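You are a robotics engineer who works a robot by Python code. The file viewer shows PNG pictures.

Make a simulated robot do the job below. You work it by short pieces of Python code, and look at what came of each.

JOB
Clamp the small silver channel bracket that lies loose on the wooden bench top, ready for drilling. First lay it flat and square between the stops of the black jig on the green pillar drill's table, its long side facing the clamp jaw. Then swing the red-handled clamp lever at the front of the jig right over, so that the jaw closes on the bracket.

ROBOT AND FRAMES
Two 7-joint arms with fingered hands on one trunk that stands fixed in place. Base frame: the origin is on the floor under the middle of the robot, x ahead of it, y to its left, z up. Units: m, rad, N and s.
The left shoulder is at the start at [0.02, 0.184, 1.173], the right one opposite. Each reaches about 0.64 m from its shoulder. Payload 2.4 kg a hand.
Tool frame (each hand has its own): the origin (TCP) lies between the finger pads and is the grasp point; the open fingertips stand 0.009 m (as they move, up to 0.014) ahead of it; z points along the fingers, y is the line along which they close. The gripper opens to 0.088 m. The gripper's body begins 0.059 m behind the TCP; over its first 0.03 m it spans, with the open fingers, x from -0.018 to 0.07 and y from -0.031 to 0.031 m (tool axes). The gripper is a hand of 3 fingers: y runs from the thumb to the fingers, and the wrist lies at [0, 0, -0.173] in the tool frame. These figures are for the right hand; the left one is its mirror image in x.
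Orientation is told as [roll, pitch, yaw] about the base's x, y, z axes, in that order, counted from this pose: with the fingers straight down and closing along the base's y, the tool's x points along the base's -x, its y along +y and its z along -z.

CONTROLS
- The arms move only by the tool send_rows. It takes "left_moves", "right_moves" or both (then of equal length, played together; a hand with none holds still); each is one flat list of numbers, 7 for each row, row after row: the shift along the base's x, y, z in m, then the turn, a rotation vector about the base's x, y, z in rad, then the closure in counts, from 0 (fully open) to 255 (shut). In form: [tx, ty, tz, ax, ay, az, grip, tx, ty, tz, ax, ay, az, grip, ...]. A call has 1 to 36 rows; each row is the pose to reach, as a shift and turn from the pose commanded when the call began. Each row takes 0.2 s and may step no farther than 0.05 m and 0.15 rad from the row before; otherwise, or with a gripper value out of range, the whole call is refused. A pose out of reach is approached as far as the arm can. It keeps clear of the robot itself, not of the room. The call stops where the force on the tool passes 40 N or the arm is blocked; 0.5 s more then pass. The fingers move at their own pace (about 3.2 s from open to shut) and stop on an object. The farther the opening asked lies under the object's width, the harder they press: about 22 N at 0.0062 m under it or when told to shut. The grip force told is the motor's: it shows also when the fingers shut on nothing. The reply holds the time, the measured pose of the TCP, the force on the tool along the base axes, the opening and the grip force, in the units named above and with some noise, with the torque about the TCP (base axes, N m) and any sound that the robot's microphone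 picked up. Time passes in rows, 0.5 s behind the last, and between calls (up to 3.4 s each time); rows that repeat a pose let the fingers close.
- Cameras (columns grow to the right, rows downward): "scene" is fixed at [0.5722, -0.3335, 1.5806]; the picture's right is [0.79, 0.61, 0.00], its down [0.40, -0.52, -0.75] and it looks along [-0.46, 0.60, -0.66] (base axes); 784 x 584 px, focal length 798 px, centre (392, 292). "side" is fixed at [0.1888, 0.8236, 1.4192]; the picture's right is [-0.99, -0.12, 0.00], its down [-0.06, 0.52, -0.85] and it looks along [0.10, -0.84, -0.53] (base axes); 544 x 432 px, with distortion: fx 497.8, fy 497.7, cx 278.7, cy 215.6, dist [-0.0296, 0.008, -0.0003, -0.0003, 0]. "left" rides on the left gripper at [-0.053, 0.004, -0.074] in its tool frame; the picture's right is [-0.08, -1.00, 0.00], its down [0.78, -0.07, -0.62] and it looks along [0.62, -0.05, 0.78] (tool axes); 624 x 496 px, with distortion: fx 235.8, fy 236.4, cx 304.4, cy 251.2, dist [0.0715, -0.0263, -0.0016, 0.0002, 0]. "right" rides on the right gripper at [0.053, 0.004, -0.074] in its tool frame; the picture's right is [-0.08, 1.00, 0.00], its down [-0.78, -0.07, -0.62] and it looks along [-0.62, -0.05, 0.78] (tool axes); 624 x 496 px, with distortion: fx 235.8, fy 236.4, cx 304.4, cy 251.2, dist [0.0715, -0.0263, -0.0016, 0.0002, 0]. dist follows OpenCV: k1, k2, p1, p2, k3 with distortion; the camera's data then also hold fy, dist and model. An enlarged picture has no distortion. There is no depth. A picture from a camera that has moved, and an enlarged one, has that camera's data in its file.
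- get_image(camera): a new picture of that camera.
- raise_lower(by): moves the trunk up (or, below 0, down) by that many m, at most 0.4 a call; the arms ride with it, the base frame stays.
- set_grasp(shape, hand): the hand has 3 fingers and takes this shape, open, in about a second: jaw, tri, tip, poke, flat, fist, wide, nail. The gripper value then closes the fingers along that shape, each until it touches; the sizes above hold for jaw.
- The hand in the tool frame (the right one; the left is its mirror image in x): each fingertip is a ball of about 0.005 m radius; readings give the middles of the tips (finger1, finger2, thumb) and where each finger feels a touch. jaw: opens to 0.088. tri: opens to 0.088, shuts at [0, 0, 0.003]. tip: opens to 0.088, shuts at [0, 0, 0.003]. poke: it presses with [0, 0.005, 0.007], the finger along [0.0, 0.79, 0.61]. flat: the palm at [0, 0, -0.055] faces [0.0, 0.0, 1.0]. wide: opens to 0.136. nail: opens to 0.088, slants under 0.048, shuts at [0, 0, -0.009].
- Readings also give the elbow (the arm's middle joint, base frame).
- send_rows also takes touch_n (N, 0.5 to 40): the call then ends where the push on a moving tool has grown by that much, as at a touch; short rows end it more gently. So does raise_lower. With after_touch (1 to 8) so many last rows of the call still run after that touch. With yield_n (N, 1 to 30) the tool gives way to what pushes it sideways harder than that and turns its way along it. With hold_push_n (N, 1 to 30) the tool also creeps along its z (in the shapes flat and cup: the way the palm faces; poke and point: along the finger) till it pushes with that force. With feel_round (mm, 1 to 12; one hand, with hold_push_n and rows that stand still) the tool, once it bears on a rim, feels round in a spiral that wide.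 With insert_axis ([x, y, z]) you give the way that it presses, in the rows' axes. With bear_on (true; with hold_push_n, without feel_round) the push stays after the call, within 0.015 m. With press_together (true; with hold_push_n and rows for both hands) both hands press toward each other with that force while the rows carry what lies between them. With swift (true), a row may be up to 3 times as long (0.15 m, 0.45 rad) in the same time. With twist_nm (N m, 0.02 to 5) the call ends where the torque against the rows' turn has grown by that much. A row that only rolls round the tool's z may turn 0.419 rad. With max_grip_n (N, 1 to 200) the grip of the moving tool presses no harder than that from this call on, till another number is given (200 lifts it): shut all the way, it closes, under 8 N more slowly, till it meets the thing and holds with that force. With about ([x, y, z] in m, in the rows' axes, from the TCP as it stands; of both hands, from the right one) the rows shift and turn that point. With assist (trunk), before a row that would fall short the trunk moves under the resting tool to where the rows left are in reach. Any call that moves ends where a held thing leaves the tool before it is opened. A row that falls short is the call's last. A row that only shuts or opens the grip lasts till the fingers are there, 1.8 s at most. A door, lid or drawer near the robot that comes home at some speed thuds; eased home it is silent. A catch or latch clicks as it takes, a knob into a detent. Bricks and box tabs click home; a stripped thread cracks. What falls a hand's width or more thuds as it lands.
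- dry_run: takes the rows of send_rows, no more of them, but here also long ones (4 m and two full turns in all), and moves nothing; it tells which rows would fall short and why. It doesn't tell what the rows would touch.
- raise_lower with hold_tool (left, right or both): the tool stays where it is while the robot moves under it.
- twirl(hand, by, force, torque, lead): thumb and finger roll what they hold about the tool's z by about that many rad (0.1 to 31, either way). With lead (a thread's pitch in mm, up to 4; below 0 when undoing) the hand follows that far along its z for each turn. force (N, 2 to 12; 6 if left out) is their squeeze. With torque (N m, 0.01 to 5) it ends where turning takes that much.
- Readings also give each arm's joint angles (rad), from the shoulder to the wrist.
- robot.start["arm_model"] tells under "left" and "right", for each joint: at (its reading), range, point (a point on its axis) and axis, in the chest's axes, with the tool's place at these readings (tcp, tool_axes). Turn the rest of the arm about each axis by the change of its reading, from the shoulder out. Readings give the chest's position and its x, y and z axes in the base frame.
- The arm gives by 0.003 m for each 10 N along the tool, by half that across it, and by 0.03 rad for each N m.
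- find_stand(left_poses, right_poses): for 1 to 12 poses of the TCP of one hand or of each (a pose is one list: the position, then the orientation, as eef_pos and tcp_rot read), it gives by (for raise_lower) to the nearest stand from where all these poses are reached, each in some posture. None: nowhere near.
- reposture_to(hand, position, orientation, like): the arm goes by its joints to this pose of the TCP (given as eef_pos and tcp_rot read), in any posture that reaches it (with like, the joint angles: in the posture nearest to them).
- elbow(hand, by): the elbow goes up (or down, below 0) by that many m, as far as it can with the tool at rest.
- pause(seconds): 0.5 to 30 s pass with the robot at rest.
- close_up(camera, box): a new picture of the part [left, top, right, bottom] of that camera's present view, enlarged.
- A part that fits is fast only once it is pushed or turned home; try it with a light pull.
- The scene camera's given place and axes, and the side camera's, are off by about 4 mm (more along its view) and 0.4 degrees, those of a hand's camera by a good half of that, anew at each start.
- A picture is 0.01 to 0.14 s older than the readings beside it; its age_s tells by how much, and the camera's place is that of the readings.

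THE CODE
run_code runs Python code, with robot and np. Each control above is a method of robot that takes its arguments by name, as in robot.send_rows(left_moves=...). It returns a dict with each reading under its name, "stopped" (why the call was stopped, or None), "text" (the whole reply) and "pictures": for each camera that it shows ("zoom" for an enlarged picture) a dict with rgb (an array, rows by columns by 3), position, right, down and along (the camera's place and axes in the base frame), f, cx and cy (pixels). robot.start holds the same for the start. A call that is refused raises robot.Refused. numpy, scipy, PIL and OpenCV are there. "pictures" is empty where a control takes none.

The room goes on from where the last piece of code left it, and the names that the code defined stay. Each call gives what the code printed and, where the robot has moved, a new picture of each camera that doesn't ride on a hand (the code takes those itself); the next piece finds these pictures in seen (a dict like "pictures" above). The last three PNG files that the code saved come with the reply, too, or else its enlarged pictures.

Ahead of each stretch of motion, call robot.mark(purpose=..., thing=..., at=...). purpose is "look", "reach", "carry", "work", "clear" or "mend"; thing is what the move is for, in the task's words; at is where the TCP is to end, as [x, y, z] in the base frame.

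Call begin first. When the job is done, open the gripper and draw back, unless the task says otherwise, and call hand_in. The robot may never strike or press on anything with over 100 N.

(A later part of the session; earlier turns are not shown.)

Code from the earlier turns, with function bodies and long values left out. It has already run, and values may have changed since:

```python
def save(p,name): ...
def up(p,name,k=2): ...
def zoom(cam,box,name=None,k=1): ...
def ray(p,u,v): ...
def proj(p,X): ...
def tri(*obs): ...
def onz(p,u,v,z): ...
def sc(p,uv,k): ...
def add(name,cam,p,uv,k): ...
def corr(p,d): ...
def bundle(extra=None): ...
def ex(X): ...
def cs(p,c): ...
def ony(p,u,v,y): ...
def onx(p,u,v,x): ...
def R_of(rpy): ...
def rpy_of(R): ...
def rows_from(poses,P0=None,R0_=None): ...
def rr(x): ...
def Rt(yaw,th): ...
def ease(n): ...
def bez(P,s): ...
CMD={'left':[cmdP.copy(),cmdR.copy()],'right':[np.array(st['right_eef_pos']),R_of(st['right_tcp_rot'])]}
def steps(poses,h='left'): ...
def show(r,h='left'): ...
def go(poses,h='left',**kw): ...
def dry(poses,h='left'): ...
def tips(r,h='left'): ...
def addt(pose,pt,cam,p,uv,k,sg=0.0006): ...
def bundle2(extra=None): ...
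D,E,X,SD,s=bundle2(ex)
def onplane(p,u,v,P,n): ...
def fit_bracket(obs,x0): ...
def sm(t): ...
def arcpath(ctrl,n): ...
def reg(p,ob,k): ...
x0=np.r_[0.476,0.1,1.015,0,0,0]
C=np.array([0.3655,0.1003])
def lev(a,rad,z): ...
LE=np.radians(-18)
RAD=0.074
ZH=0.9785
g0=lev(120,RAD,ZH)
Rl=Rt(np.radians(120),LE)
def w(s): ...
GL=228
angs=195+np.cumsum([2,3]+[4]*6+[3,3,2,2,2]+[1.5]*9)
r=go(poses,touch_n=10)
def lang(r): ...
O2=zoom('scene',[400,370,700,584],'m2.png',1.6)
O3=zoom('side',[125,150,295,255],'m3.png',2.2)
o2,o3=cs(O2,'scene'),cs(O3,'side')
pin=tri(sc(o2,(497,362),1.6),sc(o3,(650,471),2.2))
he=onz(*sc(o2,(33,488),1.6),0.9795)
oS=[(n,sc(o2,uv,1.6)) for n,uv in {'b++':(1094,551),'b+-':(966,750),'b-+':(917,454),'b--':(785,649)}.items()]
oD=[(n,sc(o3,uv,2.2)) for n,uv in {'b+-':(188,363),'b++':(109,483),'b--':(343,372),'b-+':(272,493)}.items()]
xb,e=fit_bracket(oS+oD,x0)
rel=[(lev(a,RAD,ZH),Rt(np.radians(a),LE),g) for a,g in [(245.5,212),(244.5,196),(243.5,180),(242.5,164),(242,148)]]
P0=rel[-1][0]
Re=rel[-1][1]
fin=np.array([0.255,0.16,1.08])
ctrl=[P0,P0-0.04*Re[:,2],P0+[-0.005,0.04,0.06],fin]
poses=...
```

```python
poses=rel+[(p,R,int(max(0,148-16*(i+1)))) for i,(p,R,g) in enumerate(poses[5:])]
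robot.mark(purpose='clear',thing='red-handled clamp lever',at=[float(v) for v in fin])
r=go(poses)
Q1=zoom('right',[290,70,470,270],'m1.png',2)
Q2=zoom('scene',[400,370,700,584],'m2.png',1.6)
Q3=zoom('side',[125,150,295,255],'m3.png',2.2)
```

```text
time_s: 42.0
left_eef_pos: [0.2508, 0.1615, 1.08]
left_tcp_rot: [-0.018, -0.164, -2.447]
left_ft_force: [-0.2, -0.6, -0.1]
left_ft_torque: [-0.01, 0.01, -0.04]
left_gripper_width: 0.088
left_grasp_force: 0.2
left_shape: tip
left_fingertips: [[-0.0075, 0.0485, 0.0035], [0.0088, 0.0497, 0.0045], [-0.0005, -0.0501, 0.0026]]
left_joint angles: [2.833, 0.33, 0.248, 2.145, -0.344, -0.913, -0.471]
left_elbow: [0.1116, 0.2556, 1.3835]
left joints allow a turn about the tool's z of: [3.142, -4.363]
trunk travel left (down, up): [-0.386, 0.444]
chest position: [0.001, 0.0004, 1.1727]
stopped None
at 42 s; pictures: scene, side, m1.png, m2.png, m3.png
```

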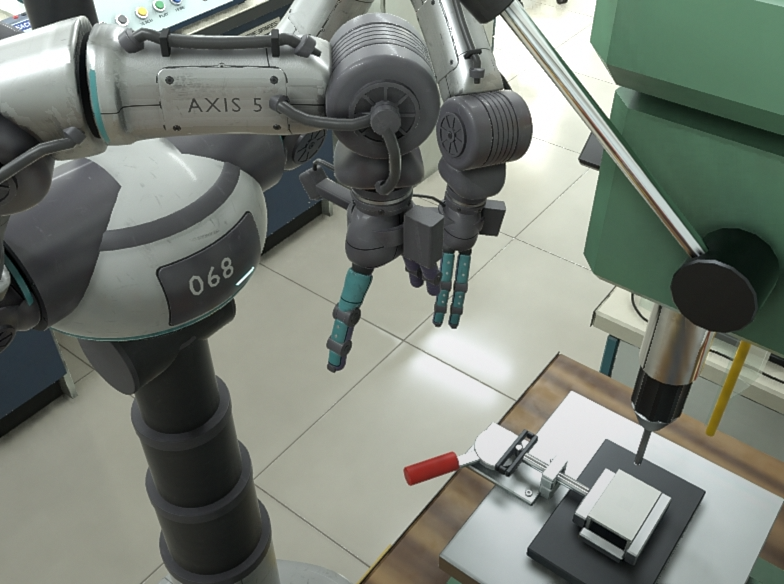

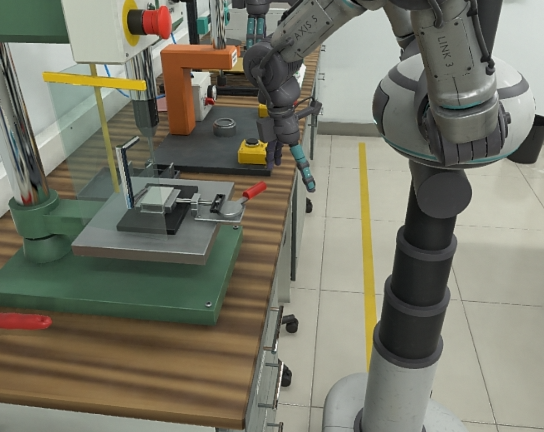

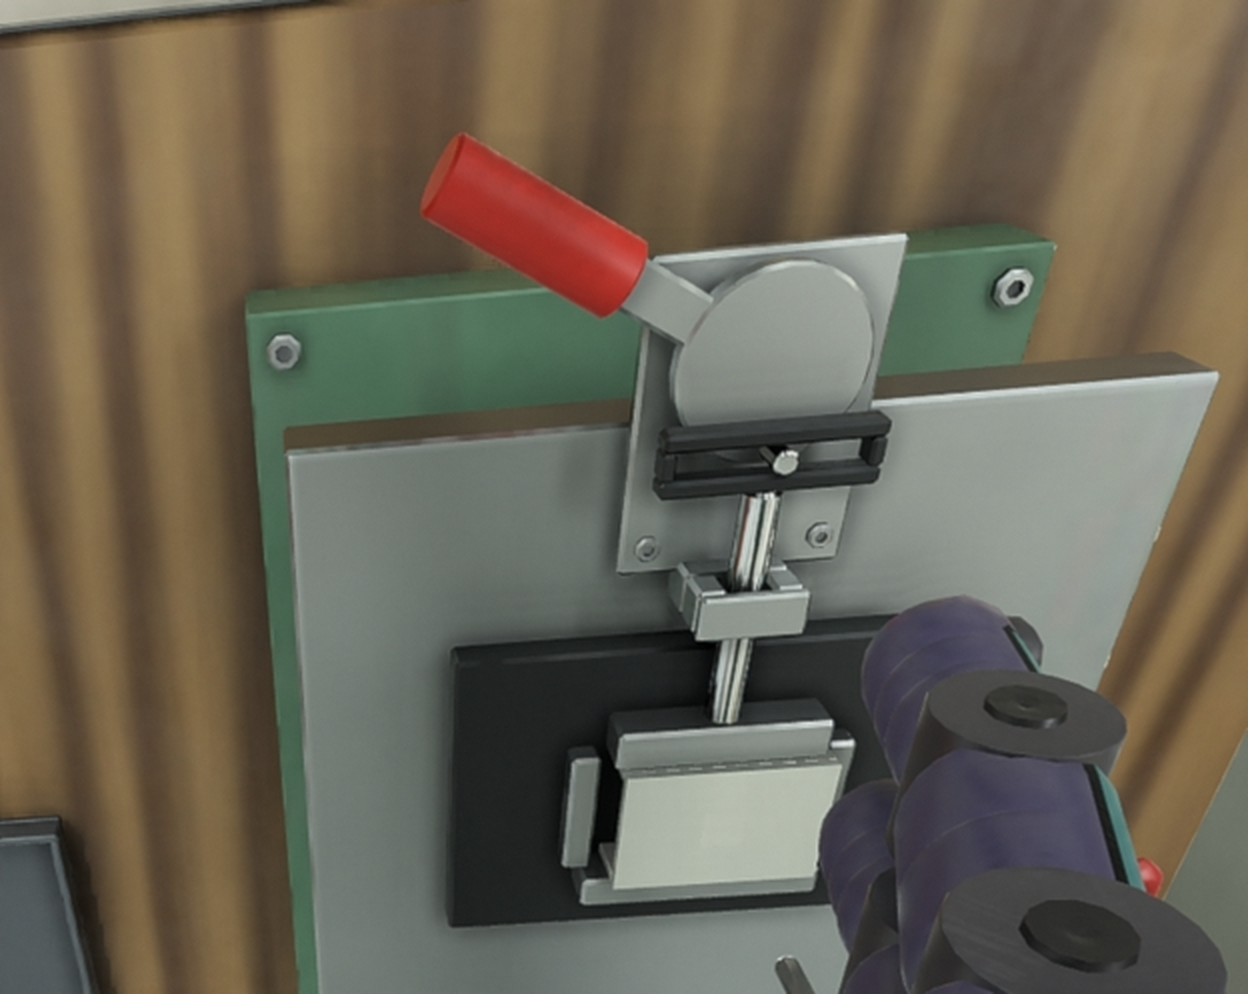

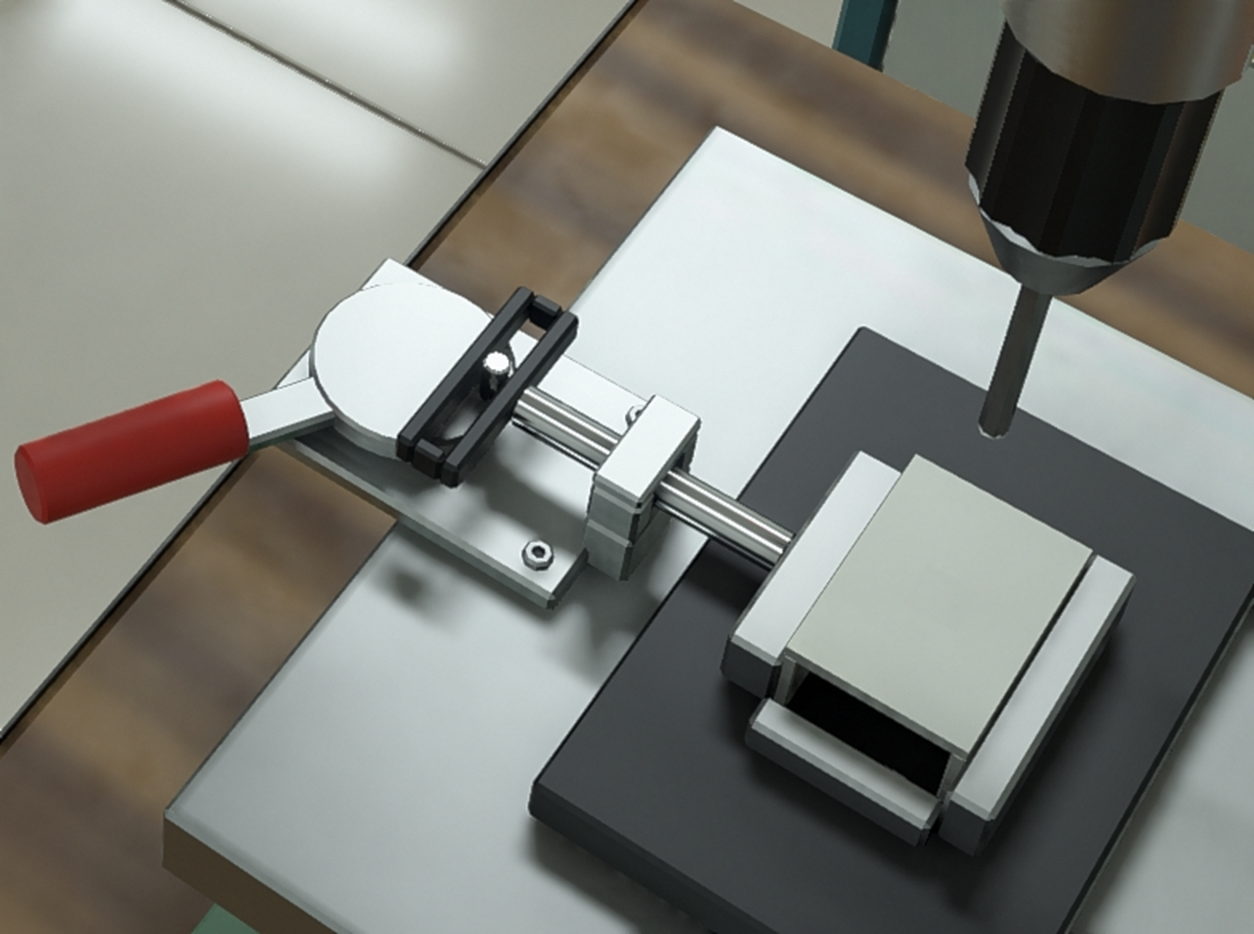

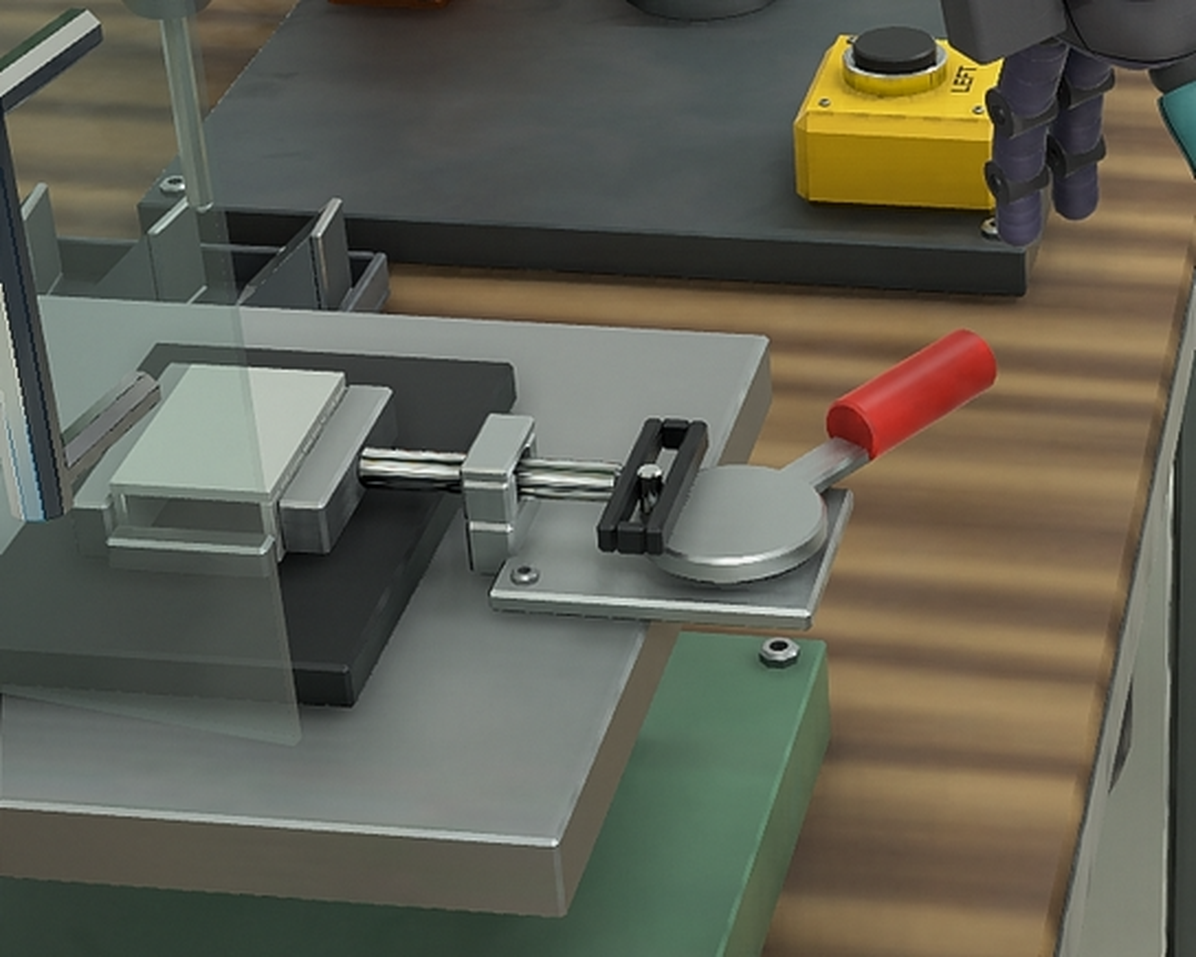

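Request:
hand_in()

```text
Handed in.
```

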